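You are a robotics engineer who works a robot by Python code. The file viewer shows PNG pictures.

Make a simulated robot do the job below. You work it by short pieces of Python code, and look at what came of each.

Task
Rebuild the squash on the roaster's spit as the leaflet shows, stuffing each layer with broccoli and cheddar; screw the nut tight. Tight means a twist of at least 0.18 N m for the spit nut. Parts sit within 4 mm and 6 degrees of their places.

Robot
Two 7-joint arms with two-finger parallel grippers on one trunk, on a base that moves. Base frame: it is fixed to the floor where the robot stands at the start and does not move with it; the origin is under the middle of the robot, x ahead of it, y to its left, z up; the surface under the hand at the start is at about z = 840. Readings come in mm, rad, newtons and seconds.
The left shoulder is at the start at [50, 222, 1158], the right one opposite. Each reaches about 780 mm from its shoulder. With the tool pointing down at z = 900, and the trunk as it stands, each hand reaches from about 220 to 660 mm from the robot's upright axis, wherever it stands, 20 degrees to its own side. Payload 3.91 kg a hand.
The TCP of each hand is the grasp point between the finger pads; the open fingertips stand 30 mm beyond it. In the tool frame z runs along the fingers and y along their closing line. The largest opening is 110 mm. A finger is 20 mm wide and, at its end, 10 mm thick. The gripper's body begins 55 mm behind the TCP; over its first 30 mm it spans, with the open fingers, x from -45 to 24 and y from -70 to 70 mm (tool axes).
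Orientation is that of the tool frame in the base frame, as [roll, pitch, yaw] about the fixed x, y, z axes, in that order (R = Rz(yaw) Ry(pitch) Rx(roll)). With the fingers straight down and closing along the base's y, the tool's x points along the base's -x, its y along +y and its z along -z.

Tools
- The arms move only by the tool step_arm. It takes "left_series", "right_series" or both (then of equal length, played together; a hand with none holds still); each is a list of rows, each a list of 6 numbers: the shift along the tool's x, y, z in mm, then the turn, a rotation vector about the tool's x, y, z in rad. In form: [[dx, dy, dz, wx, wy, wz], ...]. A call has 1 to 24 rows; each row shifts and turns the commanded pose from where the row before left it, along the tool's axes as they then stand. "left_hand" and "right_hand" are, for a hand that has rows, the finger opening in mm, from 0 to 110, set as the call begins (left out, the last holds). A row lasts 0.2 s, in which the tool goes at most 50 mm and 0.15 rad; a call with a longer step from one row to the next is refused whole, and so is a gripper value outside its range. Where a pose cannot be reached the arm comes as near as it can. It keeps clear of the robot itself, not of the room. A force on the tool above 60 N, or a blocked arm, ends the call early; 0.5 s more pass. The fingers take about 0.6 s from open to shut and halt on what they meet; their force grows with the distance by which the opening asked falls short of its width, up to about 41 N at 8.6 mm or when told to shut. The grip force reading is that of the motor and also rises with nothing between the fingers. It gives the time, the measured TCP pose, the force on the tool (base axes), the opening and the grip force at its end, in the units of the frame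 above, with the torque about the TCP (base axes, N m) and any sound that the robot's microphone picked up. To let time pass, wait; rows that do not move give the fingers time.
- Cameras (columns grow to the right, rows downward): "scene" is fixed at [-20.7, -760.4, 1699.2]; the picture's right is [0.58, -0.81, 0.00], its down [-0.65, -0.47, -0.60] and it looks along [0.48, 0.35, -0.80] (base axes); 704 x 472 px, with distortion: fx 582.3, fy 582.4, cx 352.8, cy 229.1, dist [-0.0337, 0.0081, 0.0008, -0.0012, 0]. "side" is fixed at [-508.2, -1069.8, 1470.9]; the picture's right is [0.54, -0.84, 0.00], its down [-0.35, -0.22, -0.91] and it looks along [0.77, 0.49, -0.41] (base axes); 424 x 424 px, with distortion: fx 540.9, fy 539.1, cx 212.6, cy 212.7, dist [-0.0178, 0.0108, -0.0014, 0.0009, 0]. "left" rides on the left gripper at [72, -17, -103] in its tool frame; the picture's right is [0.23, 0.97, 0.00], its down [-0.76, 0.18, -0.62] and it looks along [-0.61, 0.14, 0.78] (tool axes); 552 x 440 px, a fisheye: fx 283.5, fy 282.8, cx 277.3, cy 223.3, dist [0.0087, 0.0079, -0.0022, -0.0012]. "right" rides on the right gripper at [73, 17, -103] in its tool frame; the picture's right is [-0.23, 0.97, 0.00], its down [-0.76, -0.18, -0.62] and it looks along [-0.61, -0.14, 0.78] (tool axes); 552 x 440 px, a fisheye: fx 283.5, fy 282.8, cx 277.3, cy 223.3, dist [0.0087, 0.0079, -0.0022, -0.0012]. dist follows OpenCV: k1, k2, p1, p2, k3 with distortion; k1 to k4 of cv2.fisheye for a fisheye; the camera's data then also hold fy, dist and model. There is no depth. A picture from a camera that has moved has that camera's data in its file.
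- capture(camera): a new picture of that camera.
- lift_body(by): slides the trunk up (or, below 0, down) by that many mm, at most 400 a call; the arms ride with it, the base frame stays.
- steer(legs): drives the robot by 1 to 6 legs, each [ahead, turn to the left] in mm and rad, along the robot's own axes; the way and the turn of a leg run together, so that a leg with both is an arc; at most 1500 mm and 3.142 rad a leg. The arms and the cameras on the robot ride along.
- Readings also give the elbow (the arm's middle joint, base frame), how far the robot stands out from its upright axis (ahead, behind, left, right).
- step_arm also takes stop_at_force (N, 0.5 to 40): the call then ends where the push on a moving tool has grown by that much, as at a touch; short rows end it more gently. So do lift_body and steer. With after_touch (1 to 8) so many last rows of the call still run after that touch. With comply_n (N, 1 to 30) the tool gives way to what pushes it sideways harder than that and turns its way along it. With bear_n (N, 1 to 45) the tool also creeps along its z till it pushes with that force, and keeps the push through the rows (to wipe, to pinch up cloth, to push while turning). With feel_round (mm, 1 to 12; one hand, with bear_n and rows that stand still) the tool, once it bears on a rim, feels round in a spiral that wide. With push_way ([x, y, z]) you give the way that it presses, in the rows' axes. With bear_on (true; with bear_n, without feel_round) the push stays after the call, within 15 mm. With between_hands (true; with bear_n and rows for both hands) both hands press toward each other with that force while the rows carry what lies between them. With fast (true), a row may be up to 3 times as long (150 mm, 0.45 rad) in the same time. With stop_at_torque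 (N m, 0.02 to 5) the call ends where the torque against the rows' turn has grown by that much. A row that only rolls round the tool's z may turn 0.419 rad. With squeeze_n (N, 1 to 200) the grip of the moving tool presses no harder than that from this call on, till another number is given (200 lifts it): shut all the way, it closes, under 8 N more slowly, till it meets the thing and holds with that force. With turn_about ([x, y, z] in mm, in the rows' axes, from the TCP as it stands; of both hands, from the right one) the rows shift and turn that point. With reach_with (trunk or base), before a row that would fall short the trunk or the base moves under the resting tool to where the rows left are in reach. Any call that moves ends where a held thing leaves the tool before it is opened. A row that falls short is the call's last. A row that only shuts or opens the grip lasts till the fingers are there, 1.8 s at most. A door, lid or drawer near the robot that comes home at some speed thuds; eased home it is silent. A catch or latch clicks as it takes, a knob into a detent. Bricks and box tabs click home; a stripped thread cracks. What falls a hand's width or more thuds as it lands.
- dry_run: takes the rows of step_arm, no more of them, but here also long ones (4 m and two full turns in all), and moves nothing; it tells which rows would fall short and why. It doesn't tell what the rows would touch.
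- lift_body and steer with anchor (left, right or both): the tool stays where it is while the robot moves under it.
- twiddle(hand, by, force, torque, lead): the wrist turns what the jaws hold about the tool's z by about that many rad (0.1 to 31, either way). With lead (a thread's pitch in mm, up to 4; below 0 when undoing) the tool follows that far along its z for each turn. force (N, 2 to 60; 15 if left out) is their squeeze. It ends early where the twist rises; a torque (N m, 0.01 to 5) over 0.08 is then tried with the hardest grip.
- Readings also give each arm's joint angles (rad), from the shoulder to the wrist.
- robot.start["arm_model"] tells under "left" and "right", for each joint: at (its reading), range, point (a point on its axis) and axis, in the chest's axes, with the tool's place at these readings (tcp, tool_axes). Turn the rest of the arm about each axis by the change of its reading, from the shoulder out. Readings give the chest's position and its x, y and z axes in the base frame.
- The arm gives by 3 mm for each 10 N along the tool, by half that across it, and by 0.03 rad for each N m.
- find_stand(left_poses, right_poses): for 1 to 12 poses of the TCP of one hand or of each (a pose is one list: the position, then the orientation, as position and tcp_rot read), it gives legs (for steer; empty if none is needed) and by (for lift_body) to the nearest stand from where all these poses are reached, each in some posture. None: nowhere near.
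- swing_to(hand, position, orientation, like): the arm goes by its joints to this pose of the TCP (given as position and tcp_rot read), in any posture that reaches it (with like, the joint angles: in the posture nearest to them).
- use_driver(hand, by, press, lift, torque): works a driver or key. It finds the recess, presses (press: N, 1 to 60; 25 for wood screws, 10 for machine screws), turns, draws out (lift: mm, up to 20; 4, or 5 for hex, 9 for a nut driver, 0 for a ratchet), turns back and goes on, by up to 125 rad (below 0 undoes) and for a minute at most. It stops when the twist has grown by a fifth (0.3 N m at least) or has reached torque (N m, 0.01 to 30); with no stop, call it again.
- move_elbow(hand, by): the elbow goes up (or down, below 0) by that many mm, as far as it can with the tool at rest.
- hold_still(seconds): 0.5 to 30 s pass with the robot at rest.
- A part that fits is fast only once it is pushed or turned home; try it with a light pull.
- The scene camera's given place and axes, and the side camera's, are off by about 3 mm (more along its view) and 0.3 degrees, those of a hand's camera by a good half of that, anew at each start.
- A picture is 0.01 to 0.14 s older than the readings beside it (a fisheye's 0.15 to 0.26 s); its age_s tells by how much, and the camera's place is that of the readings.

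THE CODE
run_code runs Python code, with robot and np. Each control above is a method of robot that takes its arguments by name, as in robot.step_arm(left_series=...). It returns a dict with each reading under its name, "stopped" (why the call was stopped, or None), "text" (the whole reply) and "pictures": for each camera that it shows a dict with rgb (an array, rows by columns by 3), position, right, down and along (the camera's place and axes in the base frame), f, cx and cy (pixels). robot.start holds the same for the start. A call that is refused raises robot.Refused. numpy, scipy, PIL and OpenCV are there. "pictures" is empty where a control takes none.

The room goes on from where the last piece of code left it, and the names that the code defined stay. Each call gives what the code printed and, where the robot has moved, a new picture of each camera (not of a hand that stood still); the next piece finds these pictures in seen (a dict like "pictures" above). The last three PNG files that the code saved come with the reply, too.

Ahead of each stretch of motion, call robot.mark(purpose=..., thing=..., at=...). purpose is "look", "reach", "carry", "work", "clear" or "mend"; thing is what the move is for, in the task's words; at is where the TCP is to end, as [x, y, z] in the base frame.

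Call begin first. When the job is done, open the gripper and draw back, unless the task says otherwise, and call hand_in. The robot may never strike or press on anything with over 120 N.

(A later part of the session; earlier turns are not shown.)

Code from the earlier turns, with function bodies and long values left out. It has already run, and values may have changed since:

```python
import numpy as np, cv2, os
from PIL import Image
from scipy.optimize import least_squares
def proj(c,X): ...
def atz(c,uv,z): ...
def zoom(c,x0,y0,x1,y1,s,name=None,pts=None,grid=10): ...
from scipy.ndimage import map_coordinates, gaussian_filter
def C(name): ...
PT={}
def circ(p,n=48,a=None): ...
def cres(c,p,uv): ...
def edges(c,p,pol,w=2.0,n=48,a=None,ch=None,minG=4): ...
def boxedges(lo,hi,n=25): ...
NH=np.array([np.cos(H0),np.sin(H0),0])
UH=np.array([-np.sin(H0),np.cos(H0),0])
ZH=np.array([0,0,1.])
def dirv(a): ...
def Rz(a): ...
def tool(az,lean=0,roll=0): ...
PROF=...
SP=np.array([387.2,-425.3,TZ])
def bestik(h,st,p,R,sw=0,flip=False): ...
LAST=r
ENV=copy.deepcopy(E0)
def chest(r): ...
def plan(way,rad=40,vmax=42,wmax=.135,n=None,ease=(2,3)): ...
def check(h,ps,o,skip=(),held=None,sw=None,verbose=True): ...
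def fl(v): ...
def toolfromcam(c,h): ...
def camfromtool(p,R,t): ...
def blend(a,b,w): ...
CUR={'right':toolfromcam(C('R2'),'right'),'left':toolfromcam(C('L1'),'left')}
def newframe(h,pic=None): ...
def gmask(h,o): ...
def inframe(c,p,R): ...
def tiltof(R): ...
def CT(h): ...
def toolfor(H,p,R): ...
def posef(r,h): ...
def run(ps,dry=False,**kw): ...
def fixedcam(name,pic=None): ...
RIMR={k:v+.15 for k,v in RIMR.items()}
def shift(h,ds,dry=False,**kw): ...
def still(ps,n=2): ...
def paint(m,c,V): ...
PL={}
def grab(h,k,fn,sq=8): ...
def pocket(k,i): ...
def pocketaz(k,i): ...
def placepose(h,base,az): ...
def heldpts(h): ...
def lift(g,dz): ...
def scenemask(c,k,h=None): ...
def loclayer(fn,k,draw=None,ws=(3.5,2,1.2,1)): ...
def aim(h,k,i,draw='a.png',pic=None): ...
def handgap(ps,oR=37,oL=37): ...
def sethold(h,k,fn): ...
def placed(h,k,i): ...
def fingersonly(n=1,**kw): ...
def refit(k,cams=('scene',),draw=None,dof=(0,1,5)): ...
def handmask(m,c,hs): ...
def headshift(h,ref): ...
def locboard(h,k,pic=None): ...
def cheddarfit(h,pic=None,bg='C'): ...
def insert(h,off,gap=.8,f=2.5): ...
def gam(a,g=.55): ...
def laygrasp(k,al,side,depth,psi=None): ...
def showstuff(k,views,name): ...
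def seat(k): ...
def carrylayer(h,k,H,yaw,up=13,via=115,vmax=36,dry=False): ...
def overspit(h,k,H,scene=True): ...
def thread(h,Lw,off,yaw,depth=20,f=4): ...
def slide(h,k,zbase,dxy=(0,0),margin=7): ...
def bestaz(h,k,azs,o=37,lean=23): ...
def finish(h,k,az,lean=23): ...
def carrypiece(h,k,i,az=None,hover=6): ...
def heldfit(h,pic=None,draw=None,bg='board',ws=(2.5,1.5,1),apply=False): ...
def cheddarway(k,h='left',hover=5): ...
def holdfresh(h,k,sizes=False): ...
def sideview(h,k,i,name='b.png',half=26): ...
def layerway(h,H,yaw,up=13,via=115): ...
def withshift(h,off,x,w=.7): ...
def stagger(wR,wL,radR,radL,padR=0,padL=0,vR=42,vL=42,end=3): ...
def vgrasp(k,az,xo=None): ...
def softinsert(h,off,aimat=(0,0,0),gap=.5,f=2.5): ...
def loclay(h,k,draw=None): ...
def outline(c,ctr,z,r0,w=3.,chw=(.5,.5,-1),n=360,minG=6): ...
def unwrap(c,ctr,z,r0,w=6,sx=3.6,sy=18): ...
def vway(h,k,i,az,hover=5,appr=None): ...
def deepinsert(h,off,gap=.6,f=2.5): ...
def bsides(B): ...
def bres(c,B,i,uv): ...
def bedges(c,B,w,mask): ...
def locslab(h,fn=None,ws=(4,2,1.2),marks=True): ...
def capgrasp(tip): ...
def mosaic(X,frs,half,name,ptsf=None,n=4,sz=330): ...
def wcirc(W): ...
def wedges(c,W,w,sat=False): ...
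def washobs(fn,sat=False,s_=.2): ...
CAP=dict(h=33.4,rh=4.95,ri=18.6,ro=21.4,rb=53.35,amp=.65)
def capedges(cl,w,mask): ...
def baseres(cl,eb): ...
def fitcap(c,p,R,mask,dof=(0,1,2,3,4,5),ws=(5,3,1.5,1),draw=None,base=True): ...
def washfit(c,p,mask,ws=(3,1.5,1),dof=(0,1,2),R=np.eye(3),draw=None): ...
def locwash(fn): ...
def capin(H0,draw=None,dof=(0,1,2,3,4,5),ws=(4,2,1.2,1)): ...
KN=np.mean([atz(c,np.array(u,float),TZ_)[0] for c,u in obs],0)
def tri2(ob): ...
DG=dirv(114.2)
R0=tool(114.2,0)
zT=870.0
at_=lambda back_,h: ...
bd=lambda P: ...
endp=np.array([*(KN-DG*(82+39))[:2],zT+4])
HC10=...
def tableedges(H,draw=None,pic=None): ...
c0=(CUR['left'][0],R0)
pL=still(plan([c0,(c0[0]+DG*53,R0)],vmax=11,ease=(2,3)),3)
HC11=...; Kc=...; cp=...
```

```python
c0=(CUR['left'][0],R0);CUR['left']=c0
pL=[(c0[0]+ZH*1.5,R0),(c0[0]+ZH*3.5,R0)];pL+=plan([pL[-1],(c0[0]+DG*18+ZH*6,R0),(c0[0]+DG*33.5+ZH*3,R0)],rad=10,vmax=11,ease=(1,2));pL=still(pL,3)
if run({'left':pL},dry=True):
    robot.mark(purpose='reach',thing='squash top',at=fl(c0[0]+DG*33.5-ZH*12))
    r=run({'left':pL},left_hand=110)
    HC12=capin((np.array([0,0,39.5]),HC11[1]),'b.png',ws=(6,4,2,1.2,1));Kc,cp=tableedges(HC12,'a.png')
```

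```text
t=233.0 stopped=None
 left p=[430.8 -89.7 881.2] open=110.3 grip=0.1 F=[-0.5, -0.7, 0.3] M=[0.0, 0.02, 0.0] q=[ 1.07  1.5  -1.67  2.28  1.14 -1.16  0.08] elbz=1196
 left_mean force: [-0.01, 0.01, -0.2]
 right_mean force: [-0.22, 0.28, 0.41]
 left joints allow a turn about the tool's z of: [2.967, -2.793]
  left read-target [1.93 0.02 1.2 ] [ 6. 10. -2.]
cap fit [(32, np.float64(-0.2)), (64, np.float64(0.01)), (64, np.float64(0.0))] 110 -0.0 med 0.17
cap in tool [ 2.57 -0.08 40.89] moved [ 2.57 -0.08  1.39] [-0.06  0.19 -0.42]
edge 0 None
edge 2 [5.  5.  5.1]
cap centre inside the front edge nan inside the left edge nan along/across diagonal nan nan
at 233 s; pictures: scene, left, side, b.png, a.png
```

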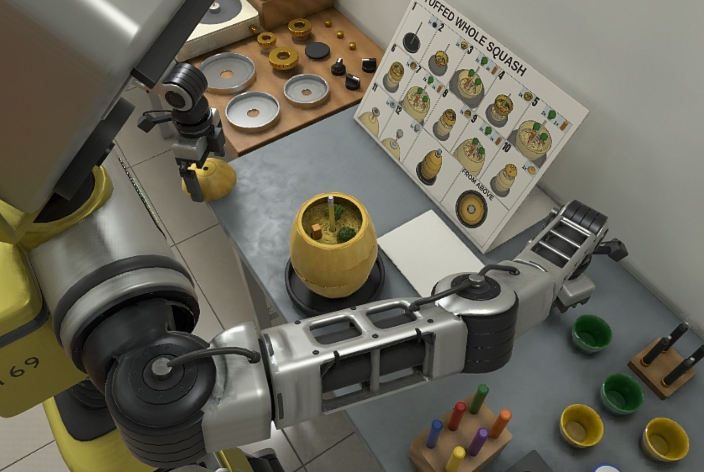

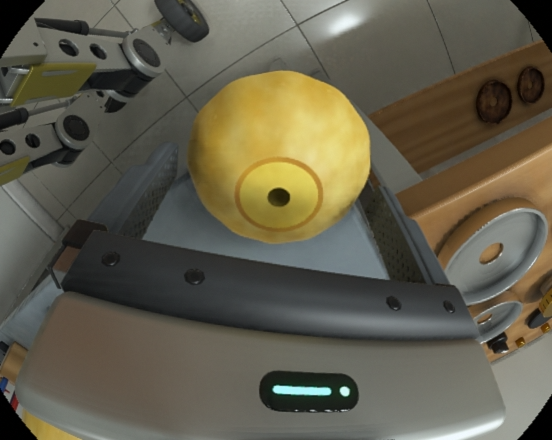

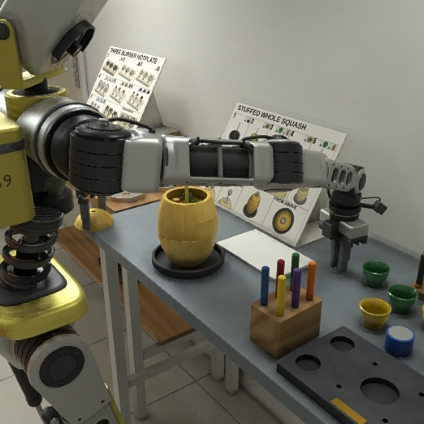

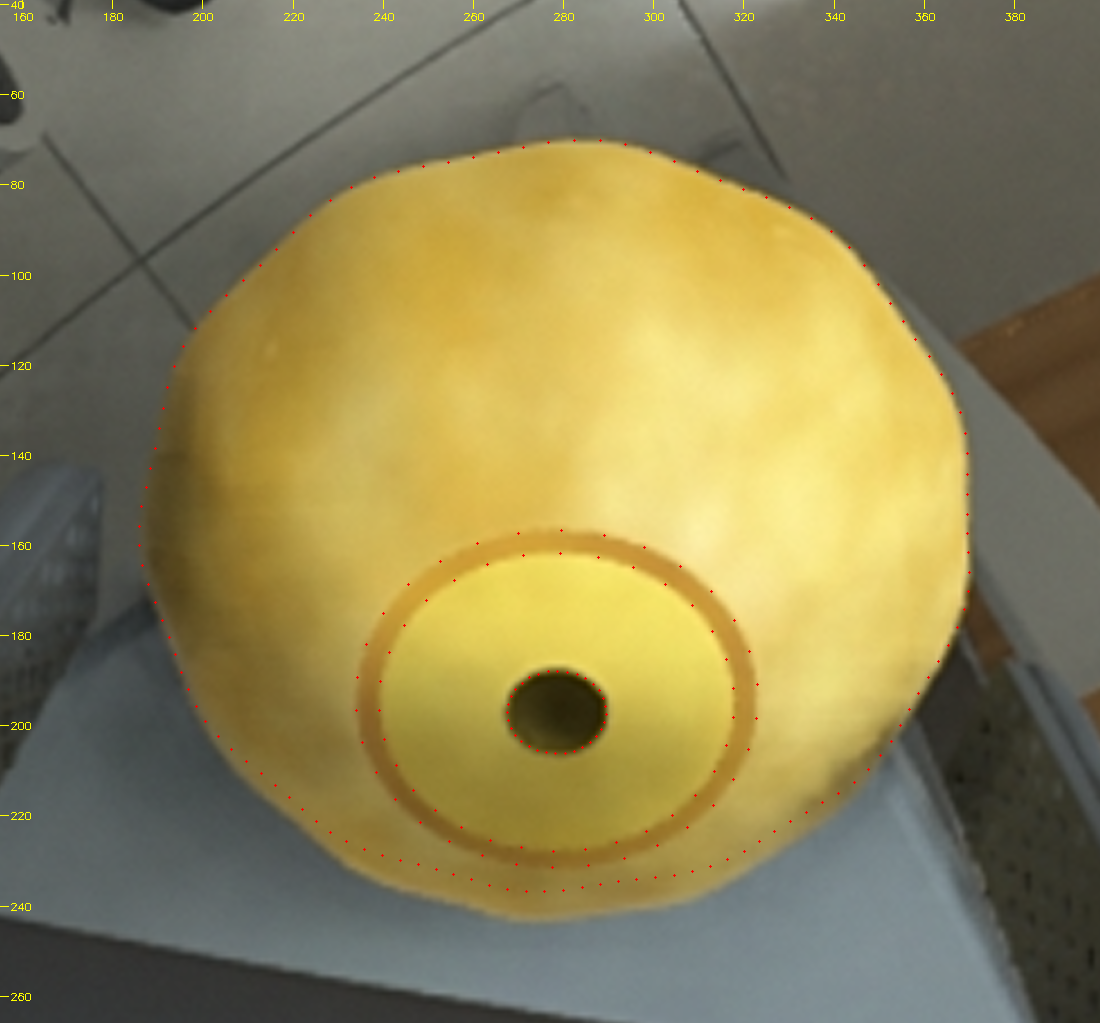

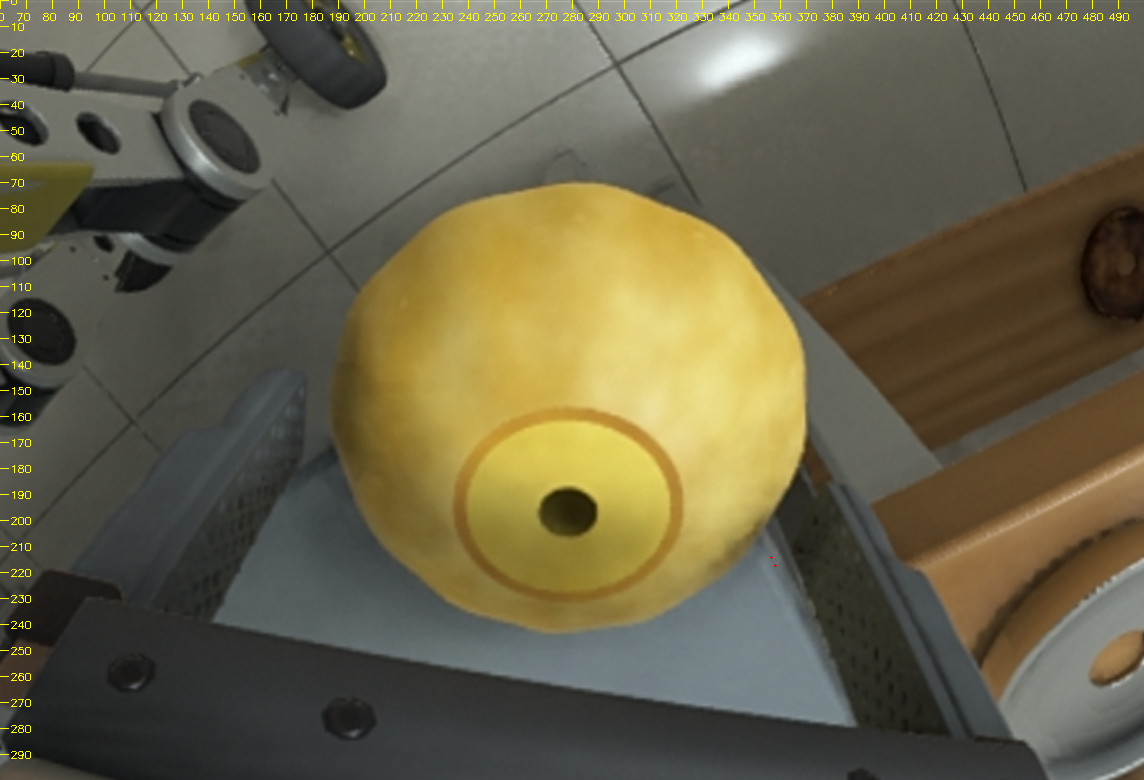

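```python
c=dict(CT('left'),rgb=robot.capture(camera='left')['pictures']['left']['rgb']);Rf=np.diag([1.,-1,-1]);cl=inframe(c,HC12[0],Rf)
for u in ((180,178),(170,186),(357,203),(372,232)):
    X=atz(cl,np.array(u,float),0)[0];print(u,'a,b',X[:2].round(1),'corner distance',(X[0]+abs(X[1])).round(1))
c0=(CUR['left'][0],R0);CUR['left']=c0;dxy=DG*2.9+R0[:,1]*-.1
r=shift('left',[dxy*.6+[0,0,-1.5]]+[dxy+[0,0,-z] for z in (4,6.5,8.5,10.3,12,13.6,14.7,14.7,14.7,14.7)],stop_at_force=2)
HC13=capin((np.array([0,0,26.3 if r['stopped'] is None else 31]),HC12[1]),'b.png',ws=(6,4,2,1.2,1))
```

```text
(180, 178) a,b [-20.6  56.3] corner distance 35.7
(170, 186) a,b [-27.6  62.6] corner distance 35.0
(357, 203) a,b [-13.8 -54.5] corner distance 40.7
(372, 232) a,b [-33.9 -75. ] corner distance 41.1
t=235.4 stopped=None
 left p=[428.6 -87.  864.8] open=110.3 grip=0.0 F=[0.1, -0.8, -0.1] M=[0.0, -0.01, 0.01] q=[ 1.04  1.49 -1.69  2.25  1.1  -1.12  0.09] elbz=1191
 left_mean force: [0.07, -0.06, -0.01]
 right_mean force: [-0.44, 0.3, 0.42]
 left joints allow a turn about the tool's z of: [2.967, -2.793]
  left read-target [ 0.24  0.11 -0.98] [ 6. 10. -2.]
cap fit [(32, np.float64(-0.35)), (64, np.float64(0.1)), (58, np.float64(0.0))] 98 0.02 med 0.2
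cap in tool [-0.21 -0.66 25.8 ] moved [-0.21 -0.66 -0.5 ] [ 0.03 -0.04  0.05]
at 235 s; pictures: scene, left, side, b.png
```

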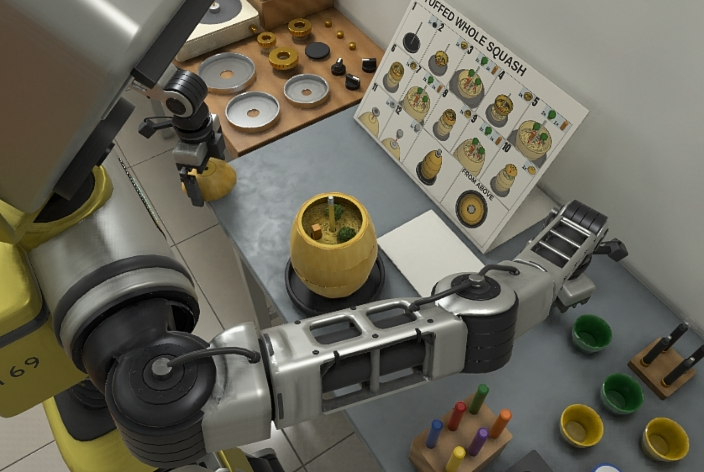

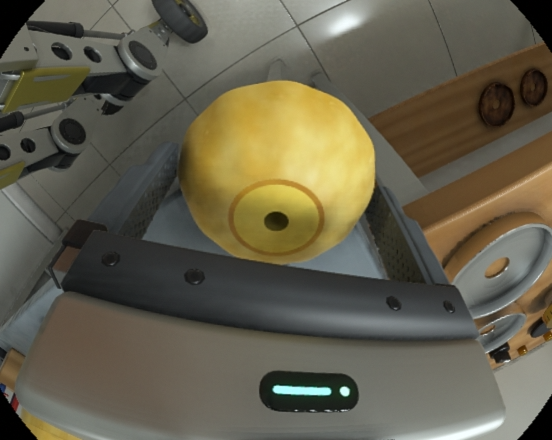

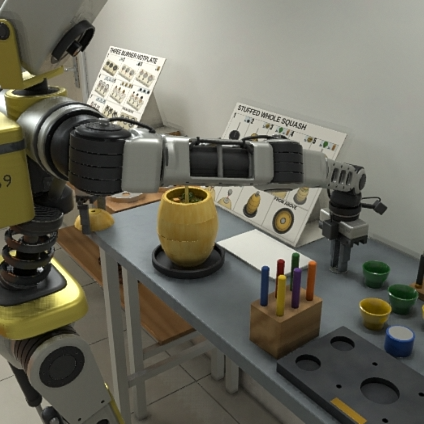

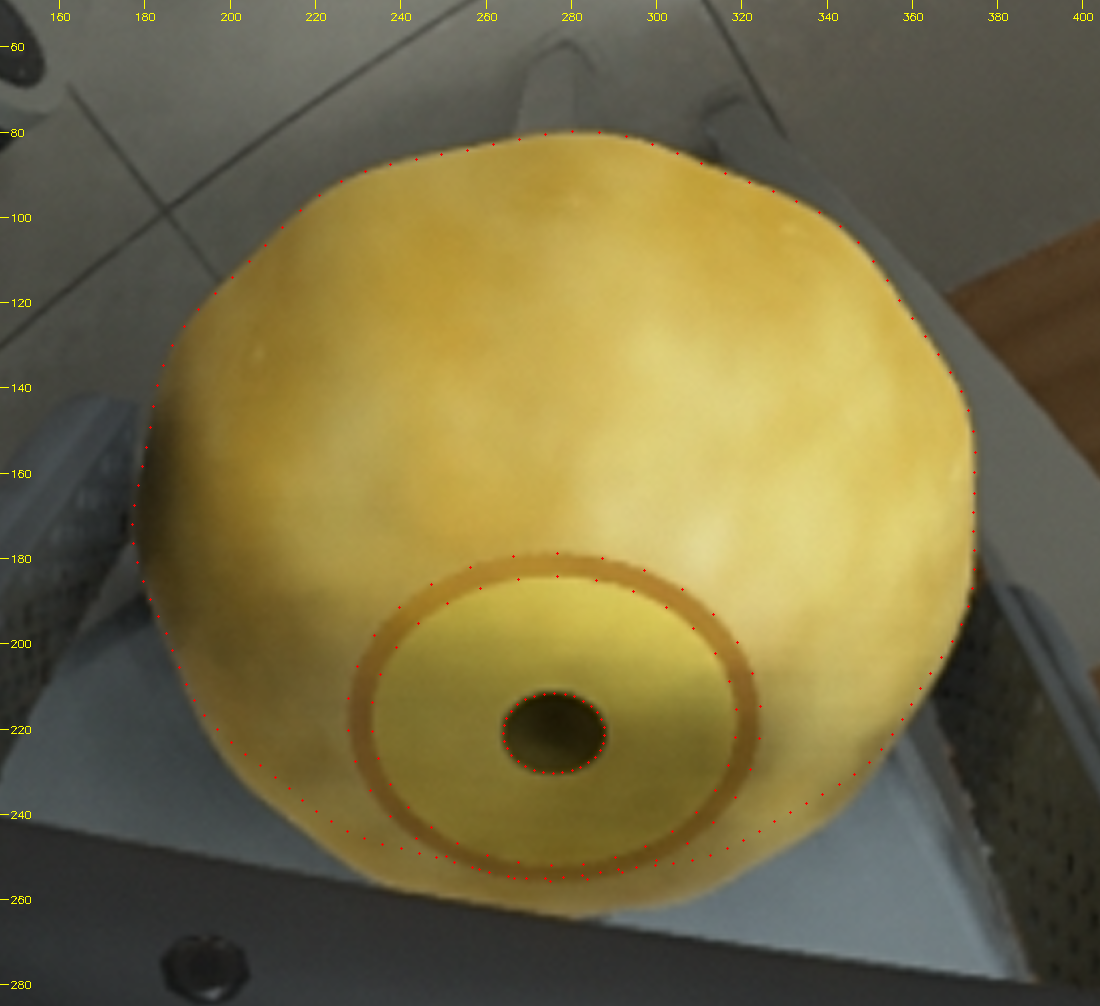

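```python
r=fingersonly(3,left_hand=0,squeeze_n=30);print(r['left_position'],r['left_mean force'],r['left_wrist_torque'])
HC14=capin(HC13)
if r['left_opening']>101 and abs(HC14[0][2]-HC13[0][2])<1.2:
    robot.mark(purpose='carry',thing='squash top',at=fl(np.array([*SP[:2],PL['L4'][0][2]+39.3+30])))
    CUR['left']=(CUR['left'][0],R0);r=shift('left',[[0,0,z] for z in (1,2.5,4.5,6,6,6,6)])
    HC15=capin(HC14,'b.png')
```

```text
t=236.6 None {'left': (104.2, 27.5, [1.0, 0.5, 1.9])}
[428.5, -87.2, 864.8] [0.15, 0.21, 1.17] [-0.07, 0.15, 0.03]
cap fit [(32, np.float64(-0.35)), (64, np.float64(0.05)), (59, np.float64(0.0))] 94 0.04 med 0.18
cap in tool [-0.1   0.17 25.83] moved [0.12 0.83 0.02] [-0.06 -0.01  0.01]
t=238.1 stopped=None
 left p=[427.8 -87.1 869.8] open=104.2 grip=26.8 F=[0.0, -0.4, -1.6] M=[0.01, -0.05, -0.01] q=[ 1.04  1.5  -1.68  2.26  1.1  -1.13  0.09] elbz=1194
 left_mean force: [0.03, 0.31, -2.24]
 right_mean force: [-0.09, 0.33, 0.36]
 left joints allow a turn about the tool's z of: [2.967, -2.793]
  left read-target [-0.66 -0.04 -1.59] [ 7.  8. -5.]
cap fit [(32, np.float64(-0.3)), (64, np.float64(0.01)), (59, np.float64(0.0))] 94 0.02 med 0.17
cap in tool [-0.1   0.17 25.83] moved [-0.  0.  0.] [-0.01 -0.01  0.09]
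at 238 s; pictures: scene, left, side, b.png
```

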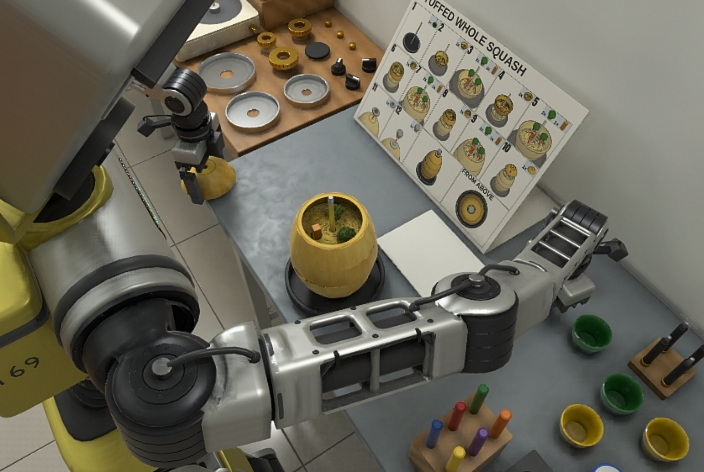

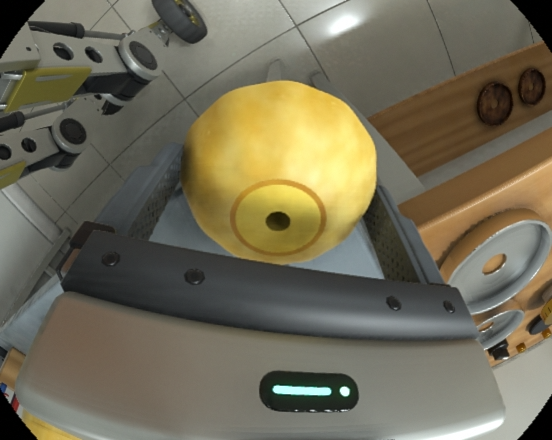

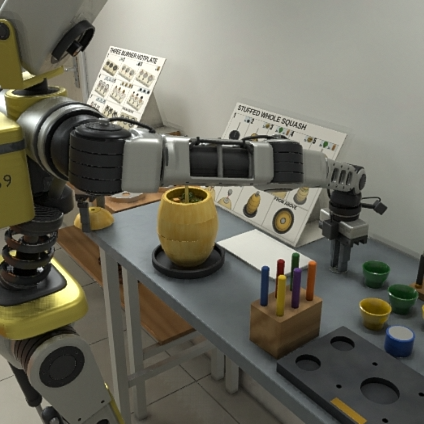

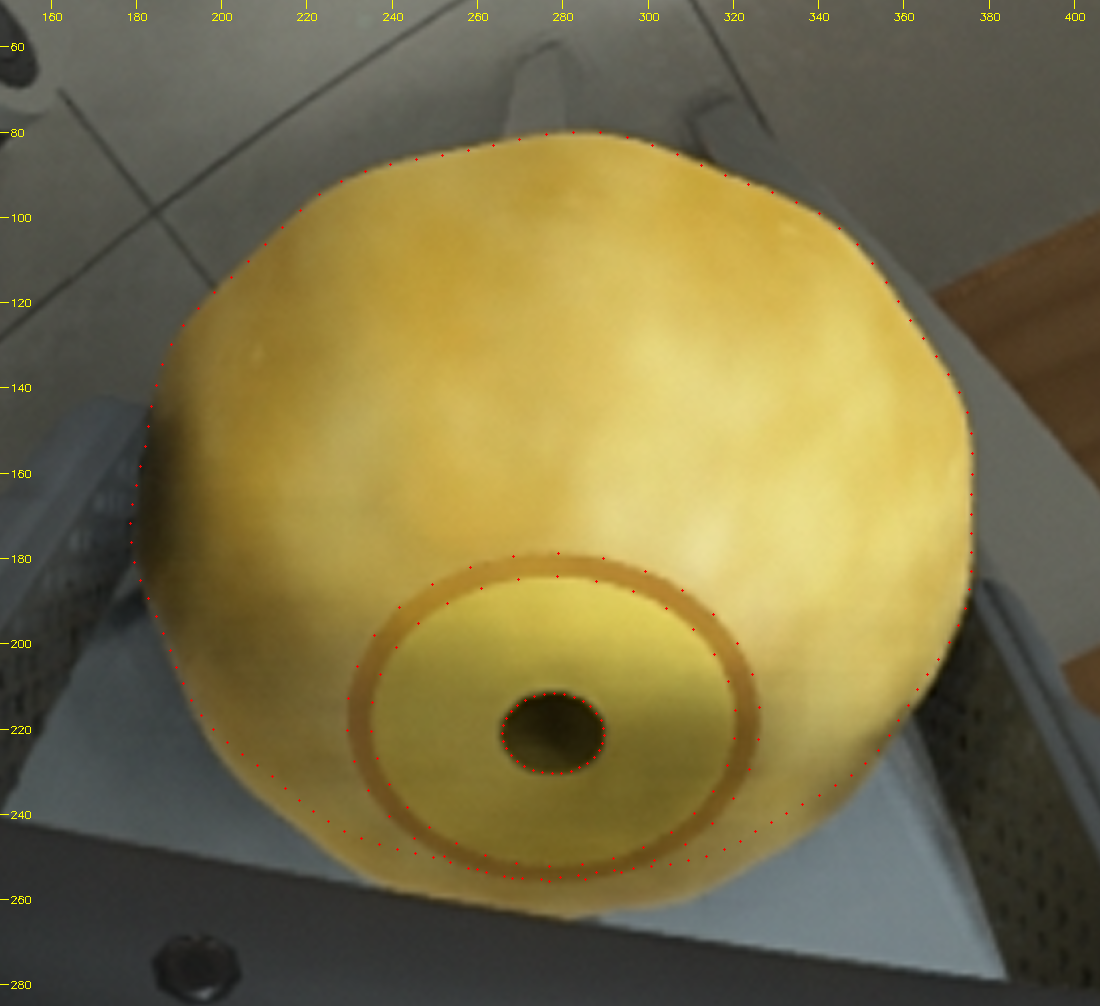

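```python
HCp=HC15;pL_,RL_=posef(r,'left');CUR['left']=(CUR['left'][0],blend((pL_,R0),(pL_,RL_),.6)[1]);c0=CUR['left']
print(tiltof(c0[1]@HCp[1]))
YC=-1.4;hov=toolfor(HCp,np.array([SP[0],SP[1],PT['tip'][2]+13]),Rz(YC))
wL=[c0,lift(c0,28),(np.array([462,-175,925.]),c0[1]),(np.array([450,-265,1085.]),blend(c0,hov,.7)[1]),(hov[0]+dirv(68)*70+ZH*14,hov[1]),hov]
pL=plan(wL,[16,60,60,35],vmax=32,ease=(3,3));ps={'left':still(pL,3)};print(len(ps['left']))
capP=np.vstack([circ([0,0,0,54],30),circ([0,0,0,27],12),circ([0,0,0,6],8),circ([0,0,33.5,21],12)])@HCp[1].T+HCp[0]
check('left',pL[2:],104,held=capP,skip=('table',))
if len(ps['left'])<=24 and run(ps,dry=True):
    r=run(ps);CUR['left']=(CUR['left'][0],blend(hov,posef(r,'left'),.4)[1])
    HCp=capin(HCp)
```

```text
(array([-0.15, -0.36]), 2.2)
21
left 16 rows; joint margin (0.21, 4, 0) [('h:spit', (13.2, 15)), ('f:spit', (33.5, 12)), ('h:L4', (66.4, 9)), ('f:L4', (70.4, 9)), ('a:table', (205.1, 0)), ('h:leaflet', (221.6, 3))]
t=242.4 stopped=None
 left p=[ 388.4 -426.9 1100.5] open=104.2 grip=27.3 F=[0.3, 0.1, -2.3] M=[0.02, 0.02, -0.01] q=[ 1.62  0.28 -1.39  1.89  1.69 -1.73  0.78] elbz=1241
 left_mean force: [0.09, -0.1, -2.2]
 right_mean force: [-0.09, -0.38, 0.42]
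 left joints allow a turn about the tool's z of: [3.665, -2.269]
  left read-target [ 0.46 -1.24 -0.24] [-2.  0.  3.]
cap fit [(32, np.float64(-0.3)), (64, np.float64(0.1)), (59, np.float64(-0.0))] 64 0.07 med 0.2
cap in tool [-0.2   0.15 25.87] moved [-0.1  -0.02  0.04] [ 0.07 -0.04 -0.3 ]
at 242 s; pictures: scene, left, side
```

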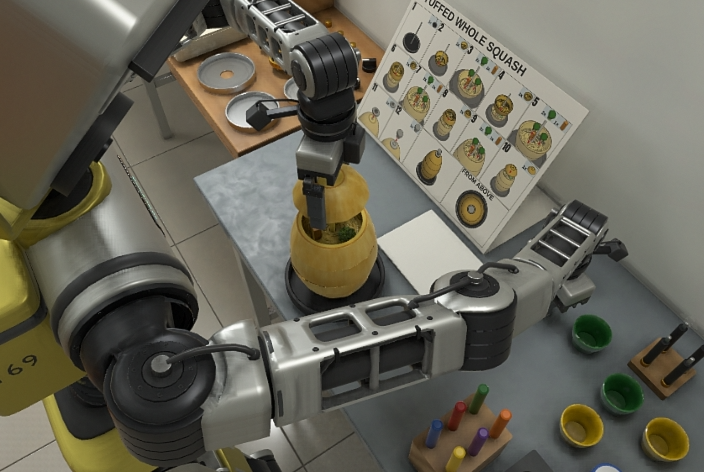

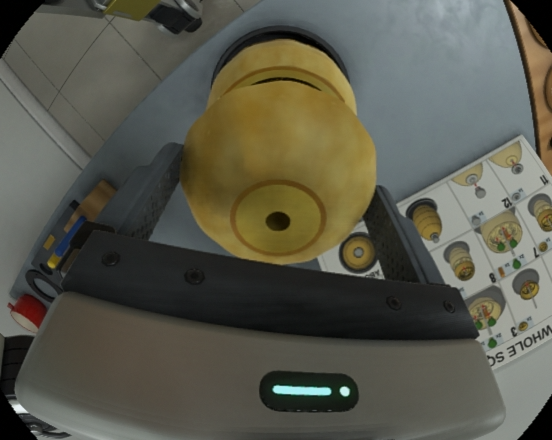

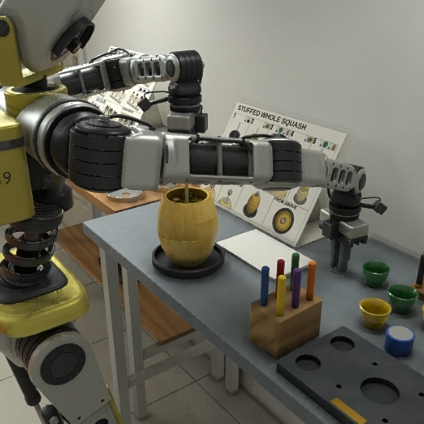

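```python
fn=newframe('left');tl=toolfromcam(C(fn),'left');Cw=(tl[0]+tl[1]@HCp[0],tl[1]@HCp[1]);print('readings',Cw[0]-PT['tip'],tiltof(Cw[1]))
sc=fixedcam('scene');cl=inframe(sc,*Cw);a=np.linspace(0,2*np.pi,120,endpoint=False);rr=CAP['rb']+CAP['amp']*np.cos(12*a)
pts=np.vstack([proj(cl,np.c_[rr*np.cos(a),rr*np.sin(a),0*a]),proj(cl,circ([0,0,33.5,21],24)),proj(sc,circ([*PL['L4'][0][:2],PL['L4'][0][2]+39.3,RIMR['L4']],60))])
Image.fromarray(gam(zoom(sc,280,150,385,255,10,pts=pts),.8)).save('a.png')
c=C(fn);zr=PL['L4'][0][2]+39.3
pts=np.vstack([proj(c,circ([*PL['L4'][0][:2],zr,r_],120)) for r_ in (RIMR['L4'],50.6,53.1)]);print(PROF['roaster'])
Image.fromarray(gam(zoom(c,195,15,365,125,7,pts=pts),.8)).save('b.png')
```

```text
readings [-0.45 -1.21 12.6 ] (array([0.07, 0.11]), -0.9)
[(-1, 0), (87, 0), (87, 24), (78.5, 24), (78.5, 7.2), (-1, 7.2)]
at 242 s; pictures: a.png, b.png
```

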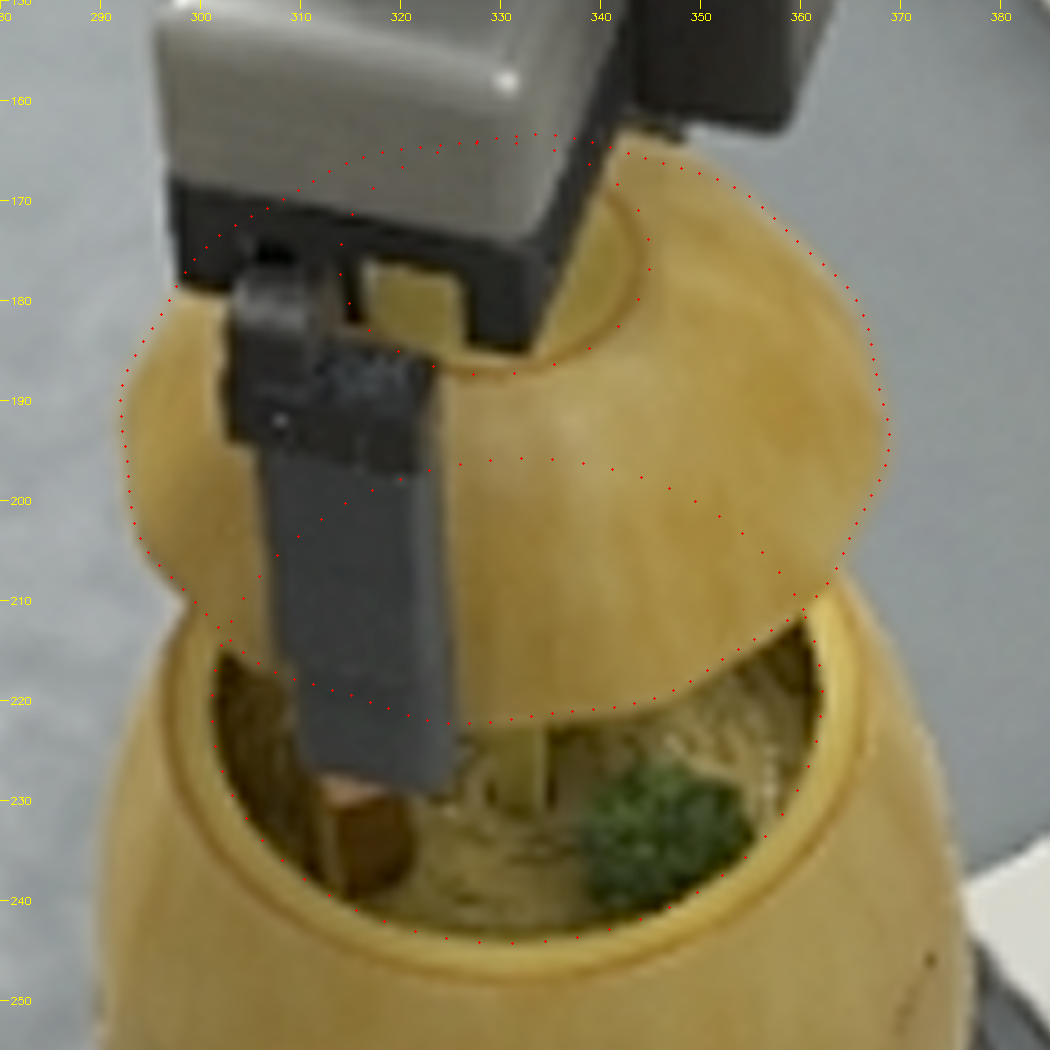

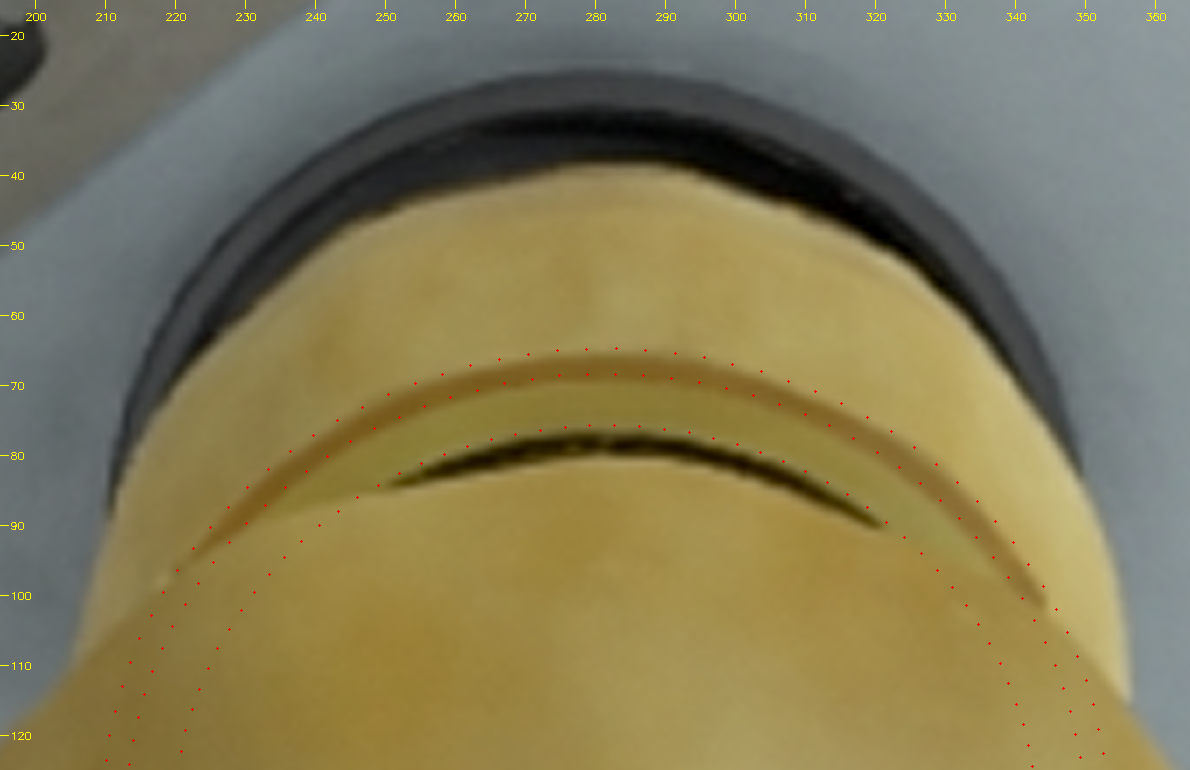

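```python
def ringfit(c,ctr,r0,pol,a=None,w=1.5):
    e=edges(c,[*ctr,r0],pol,w,n=90,a=a,ch=(0,1,0),minG=4);X=atz(c,e,ctr[2]);return np.median(np.hypot(*(X-ctr)[:,:2].T))
RR=[np.mean([ringfit(C(f_),PT['L4rim'],r0,pol) for f_ in ('Lf64','Lf66')]) for r0,pol in ((45.45,1),(50.6,-1),(53.0,1))];print(RR)
def caploc(Hc):
    fn=newframe('left');c=C(fn);tl=toolfromcam(c,'left');Cw=(tl[0]+tl[1]@Hc[0],tl[1]@Hc[1]);ctr=PL['L4'][0]+ZH*39.3
    m=gmask('left',106);paint(m,CT('left'),np.vstack([circ([0,0,0,55],40),circ([0,0,33.5,22],12)])@Hc[1].T+Hc[0]);y=np.zeros(2)
    for w in (2,1.2,1):
        E=[]
        for r_,pol in zip(RR,(1,-1,1)):
            cc=[ctr[0]+y[0],ctr[1]+y[1],ctr[2],r_];a=np.linspace(0,2*np.pi,180,endpoint=False);uv=proj(c,circ(cc,a=a)).round().astype(int);ok=m[uv[:,1],uv[:,0]]==0
            e=edges(c,cc,pol,w,a=a[ok],ch=(0,1,0),minG=4) if ok.sum()>3 else []
            if len(e)>3:E.append((r_,e))
        if not E: break
        s=least_squares(lambda y:np.concatenate([cres(c,[ctr[0]+y[0],ctr[1]+y[1],ctr[2],r_],e) for r_,e in E]),y,loss='cauchy',f_scale=.3);y=s.x
    o1=Cw[0]-PT['tip']-[*y,0]
    if E:print('readings',Cw[0]-PT['tip'],'hand cam',o1,[len(e) for _,e in E],np.median(np.abs(s.fun)).round(2))
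    sc=fixedcam('scene');p=Cw[0].copy();m=np.zeros((472,704),np.uint8)
    for s_ in (1,-1): paint(m,sc,boxedges([-11,51,-55],[11,68,31],2)*[1,s_,1]@tl[1].T+tl[0])
    paint(m,sc,boxedges([-45,-66,-110],[25,66,-54],2)@tl[1].T+tl[0])
    for w in (2.5,1.5,1):
        cl=inframe(sc,p,Cw[1]);d=cl['position'];a=np.arctan2(d[1],d[0])+np.linspace(-1.9,1.9,120);uv=proj(cl,circ([0,0,0,CAP['rb']],a=a)).round().astype(int);ok=m[uv[:,1],uv[:,0]]==0
        eb=edges(cl,[0,0,0,CAP['rb']],-1,w,a=a[ok],minG=14,ch=(.5,.5,-1))
        a=np.linspace(0,2*np.pi,48,endpoint=False);uv=proj(cl,circ([0,0,33.5,CAP['ri']],a=a)).round().astype(int);ok=m[uv[:,1],uv[:,0]]==0
        s=least_squares(lambda y:baseres(inframe(sc,p+[*y,0],Cw[1]),eb)*2,np.zeros(2),loss='cauchy',f_scale=.3);p=p+[*s.x,0]
    print('scene',p-PT['tip'],len(eb),np.median(np.abs(s.fun)).round(2));return Cw,o1,p-PT['tip'],tl
Cw,o1,o2,tl=caploc(HCp)
```

```text
[np.float64(45.49224833465545), np.float64(50.5424758467513), np.float64(52.9162856764308)]
readings [-0.45 -1.21 12.6 ] hand cam [-0.65 -0.7  12.6 ] [18, 43, 50] 0.2
scene [-1.87 -2.14 12.6 ] 65 0.13
at 242 s; pictures: none, as the robot has not moved
```

```python
CUR['left']=(tl[0],CUR['left'][1])
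r=thread('left',Cw,np.array([-.85,-.95,12.0]),YC,depth=18,f=3.5)
HCp=capin(HCp);Cw,o1,o2,tl=caploc(HCp)
```

```text
t=244.7 stopped=None
 left p=[ 387.8 -426.1 1069.7] open=104.2 grip=27.3 F=[0.5, -0.5, -1.5] M=[0.03, 0.0, 0.01] q=[ 1.6   0.3  -1.45  1.91  1.65 -1.68  0.76] elbz=1225
 left joints allow a turn about the tool's z of: [3.665, -2.269]
  left read-target [-0.5  -0.25 -0.68] [-1.  3.  1.]
cap fit [(32, np.float64(-0.3)), (64, np.float64(0.01)), (59, np.float64(0.01))] 53 0.03 med 0.19
cap in tool [-0.25  0.15 25.92] moved [-0.06 -0.    0.05] [ 0.01 -0.04 -0.39]
readings [ -0.12  -0.85 -18.18] hand cam [  0.91  -0.28 -18.18] [27, 28] 0.19
scene [ -0.23  -1.76 -18.18] 64 0.14
at 245 s; pictures: scene, left, side
```

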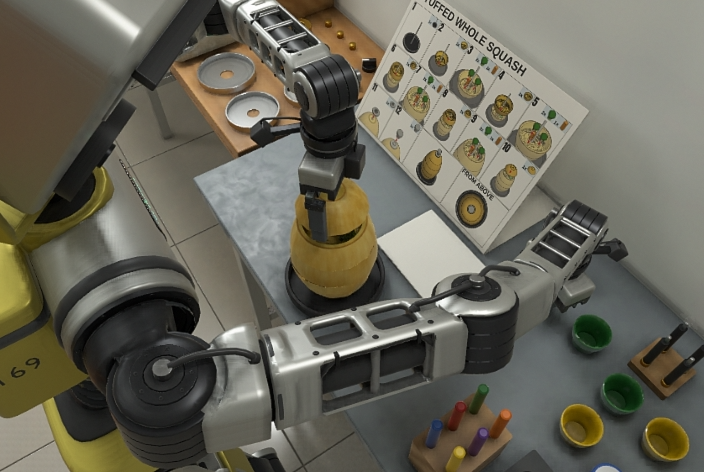

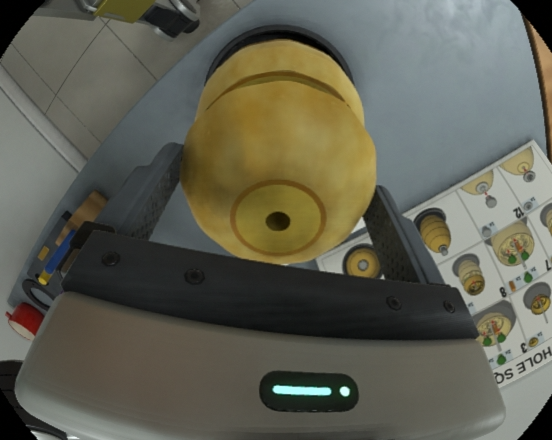

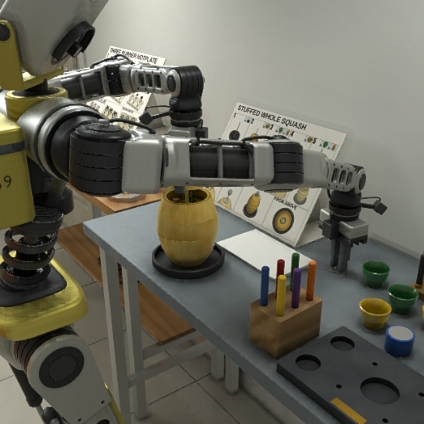

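```python
drop=Cw[0][2]-(PL['L4'][0][2]+39.3+4.4);print(drop);dxy=np.array([-.4,.45,0])
r=shift('left',[dxy+[0,0,-z] for z in list(np.linspace(0,drop-6,7)[1:])+[drop-6+z for z in (2.4,4.2,5.5,6.6,7.6,8.6)]],stop_at_force=2.5)
HCp=capin(HCp,'a.png');tl=toolfromcam(C(newframe('left')),'left');print(tl[0]+tl[1]@HCp[0],tiltof(tl[1]@HCp[1]))
Image.fromarray(gam(zoom(fixedcam('scene'),280,170,385,275,9),.8)).save('b.png')
```

```text
31.06502276603385
t=247.3 stopped=stopped in row 10 (left hand): the force on the tool changed by as much as was asked; the commanded pose now lies on the row's line, as far along as the tool got
 left p=[ 387.7 -423.6 1040.3] open=104.2 grip=27.3 F=[-0.9, -0.5, -0.9] M=[0.0, -0.05, -0.03] q=[ 1.55  0.3  -1.5   1.93  1.58 -1.64  0.77] elbz=1210
 left joints allow a turn about the tool's z of: [3.665, -2.269]
 stopped in row 10 (left hand): the force on the tool changed by as much as was asked; the commanded pose now lies on the row's line, as far along as the tool got
  left read-target [0.   1.9  3.86] [-1.  3.  1.]
cap fit [(24, np.float64(-0.39)), (64, np.float64(0.01)), (58, np.float64(-0.01))] 13 0.03 med 0.11
cap in tool [-0.44  0.31 25.97] moved [-0.18  0.16  0.05] [-0.26 -0.2   1.32]
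[ 388.18 -424.85 1014.19] (array([-0.2 ,  0.26]), -2.4)
at 247 s; pictures: scene, left, side, a.png, b.png
```

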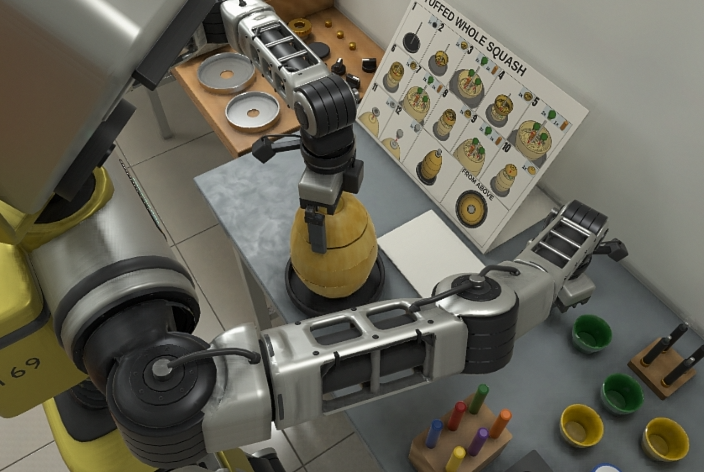

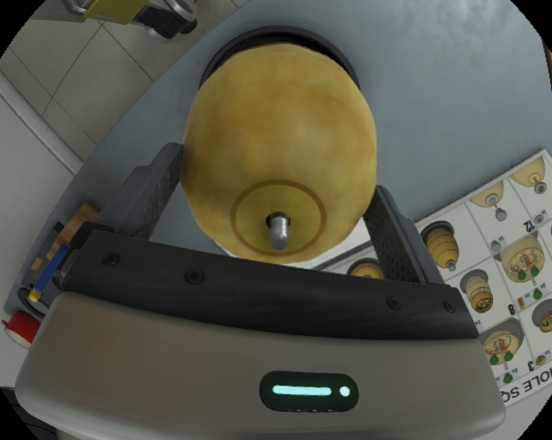

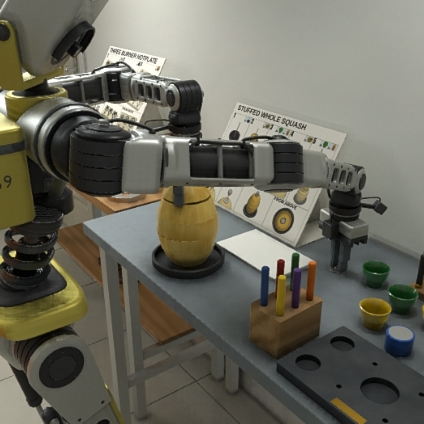

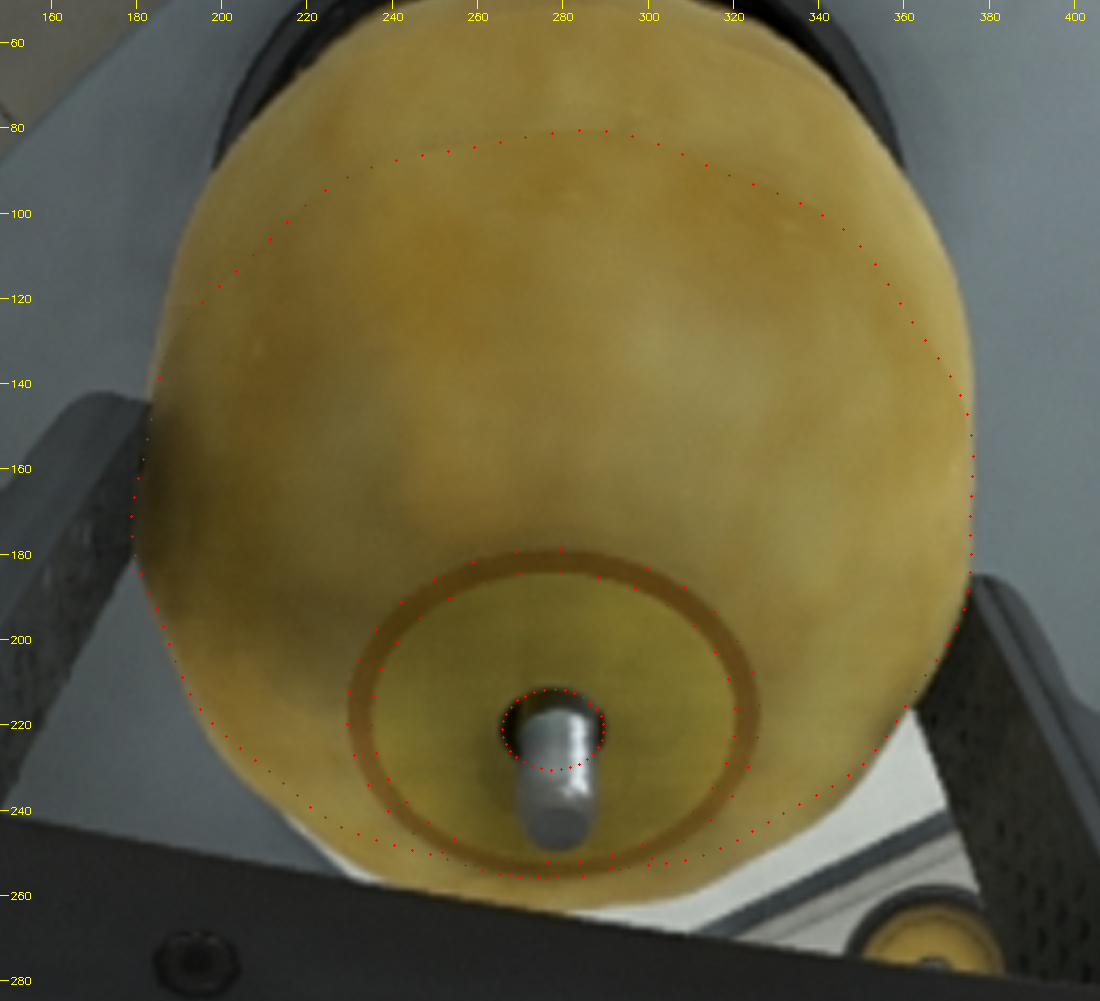

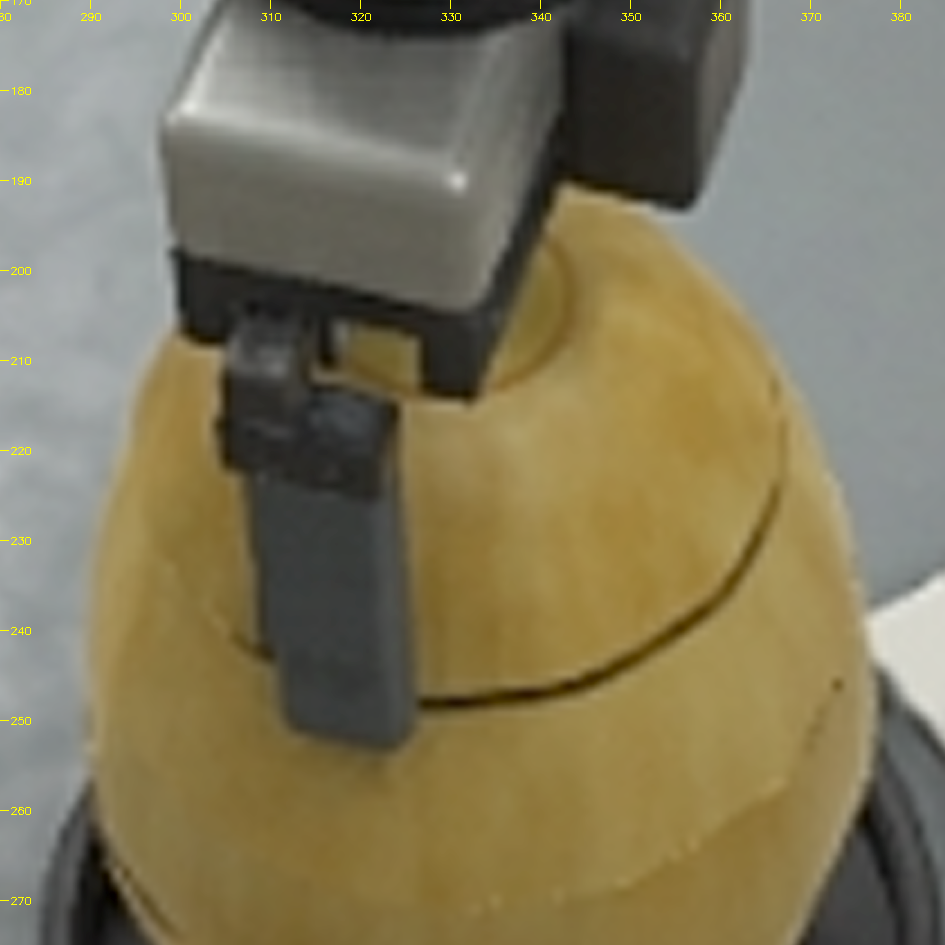

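```python
ch=chest(LAST);ENV['cap']=('cap',np.array([*SP[:2],PL['L4'][0][2]+39.3]))
for dr in (60,75,90,105,120):
    for lean in (35,50):
        g=(np.array([*(SP+dirv(dr)*150)[:2],1075.]),tool(dr,lean));q_,e,mg,j,pts=bestik('left',ch,*g,sw=-5);c=camfromtool(*g,CT('left'))
        print(dr,lean,round(e,1),round(mg,2),j,proj(c,PT['tip'])[0].round(),np.linalg.norm(c['position']-PT['tip']).round())
```

```text
60 35 0.0 0.46 4 [250. 246.] 276.0
60 50 0.0 0.51 4 [257. 206.] 279.0
75 35 0.0 0.19 4 [250. 246.] 276.0
75 50 0.0 0.21 4 [257. 206.] 279.0
90 35 0.0 -0.06 4 [250. 246.] 276.0
90 50 0.0 -0.08 4 [257. 206.] 279.0
105 35 0.0 -0.27 4 [250. 246.] 276.0
105 50 0.0 -0.34 4 [257. 206.] 279.0
120 35 0.0 -0.39 4 [250. 246.] 276.0
120 50 0.0 -0.51 4 [257. 206.] 279.0
at 247 s; pictures: none, as the robot has not moved
```

```python
robot.mark(purpose='clear',thing='squash top',at=fl(np.array([*(SP+dirv(62)*150)[:2],1075.])))
r=fingersonly(3,left_hand=110);print(r['text'][-200:] if 'sound' in r['text'] else 'no sound')
HCq=capin((HCp[0]+[0,0,5],HCp[1]),'a.png',ws=(5,3,1.5,1));tl=toolfromcam(C(newframe('left')),'left');print(tl[0]+tl[1]@HCq[0],tiltof(tl[1]@HCq[1]))
Image.fromarray(gam(zoom(fixedcam('scene'),280,170,385,275,9),.8)).save('b.png')
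```

```text
t=248.1 None {'left': (110.0, 0.1, [-0.1, 0.1, -0.8])}
no sound
cap fit [(24, np.float64(-0.46)), (60, np.float64(0.06)), (62, np.float64(0.01))] 12 0.23 med 0.15
cap in tool [-0.2  -0.12 30.99] moved [ 0.24 -0.42  0.02] [ 0.72  0.58 17.47]
[ 387.65 -424.77 1009.23] (array([0.63, 0.01]), -19.9)
at 248 s; pictures: scene, left, side, a.png, b.png
```

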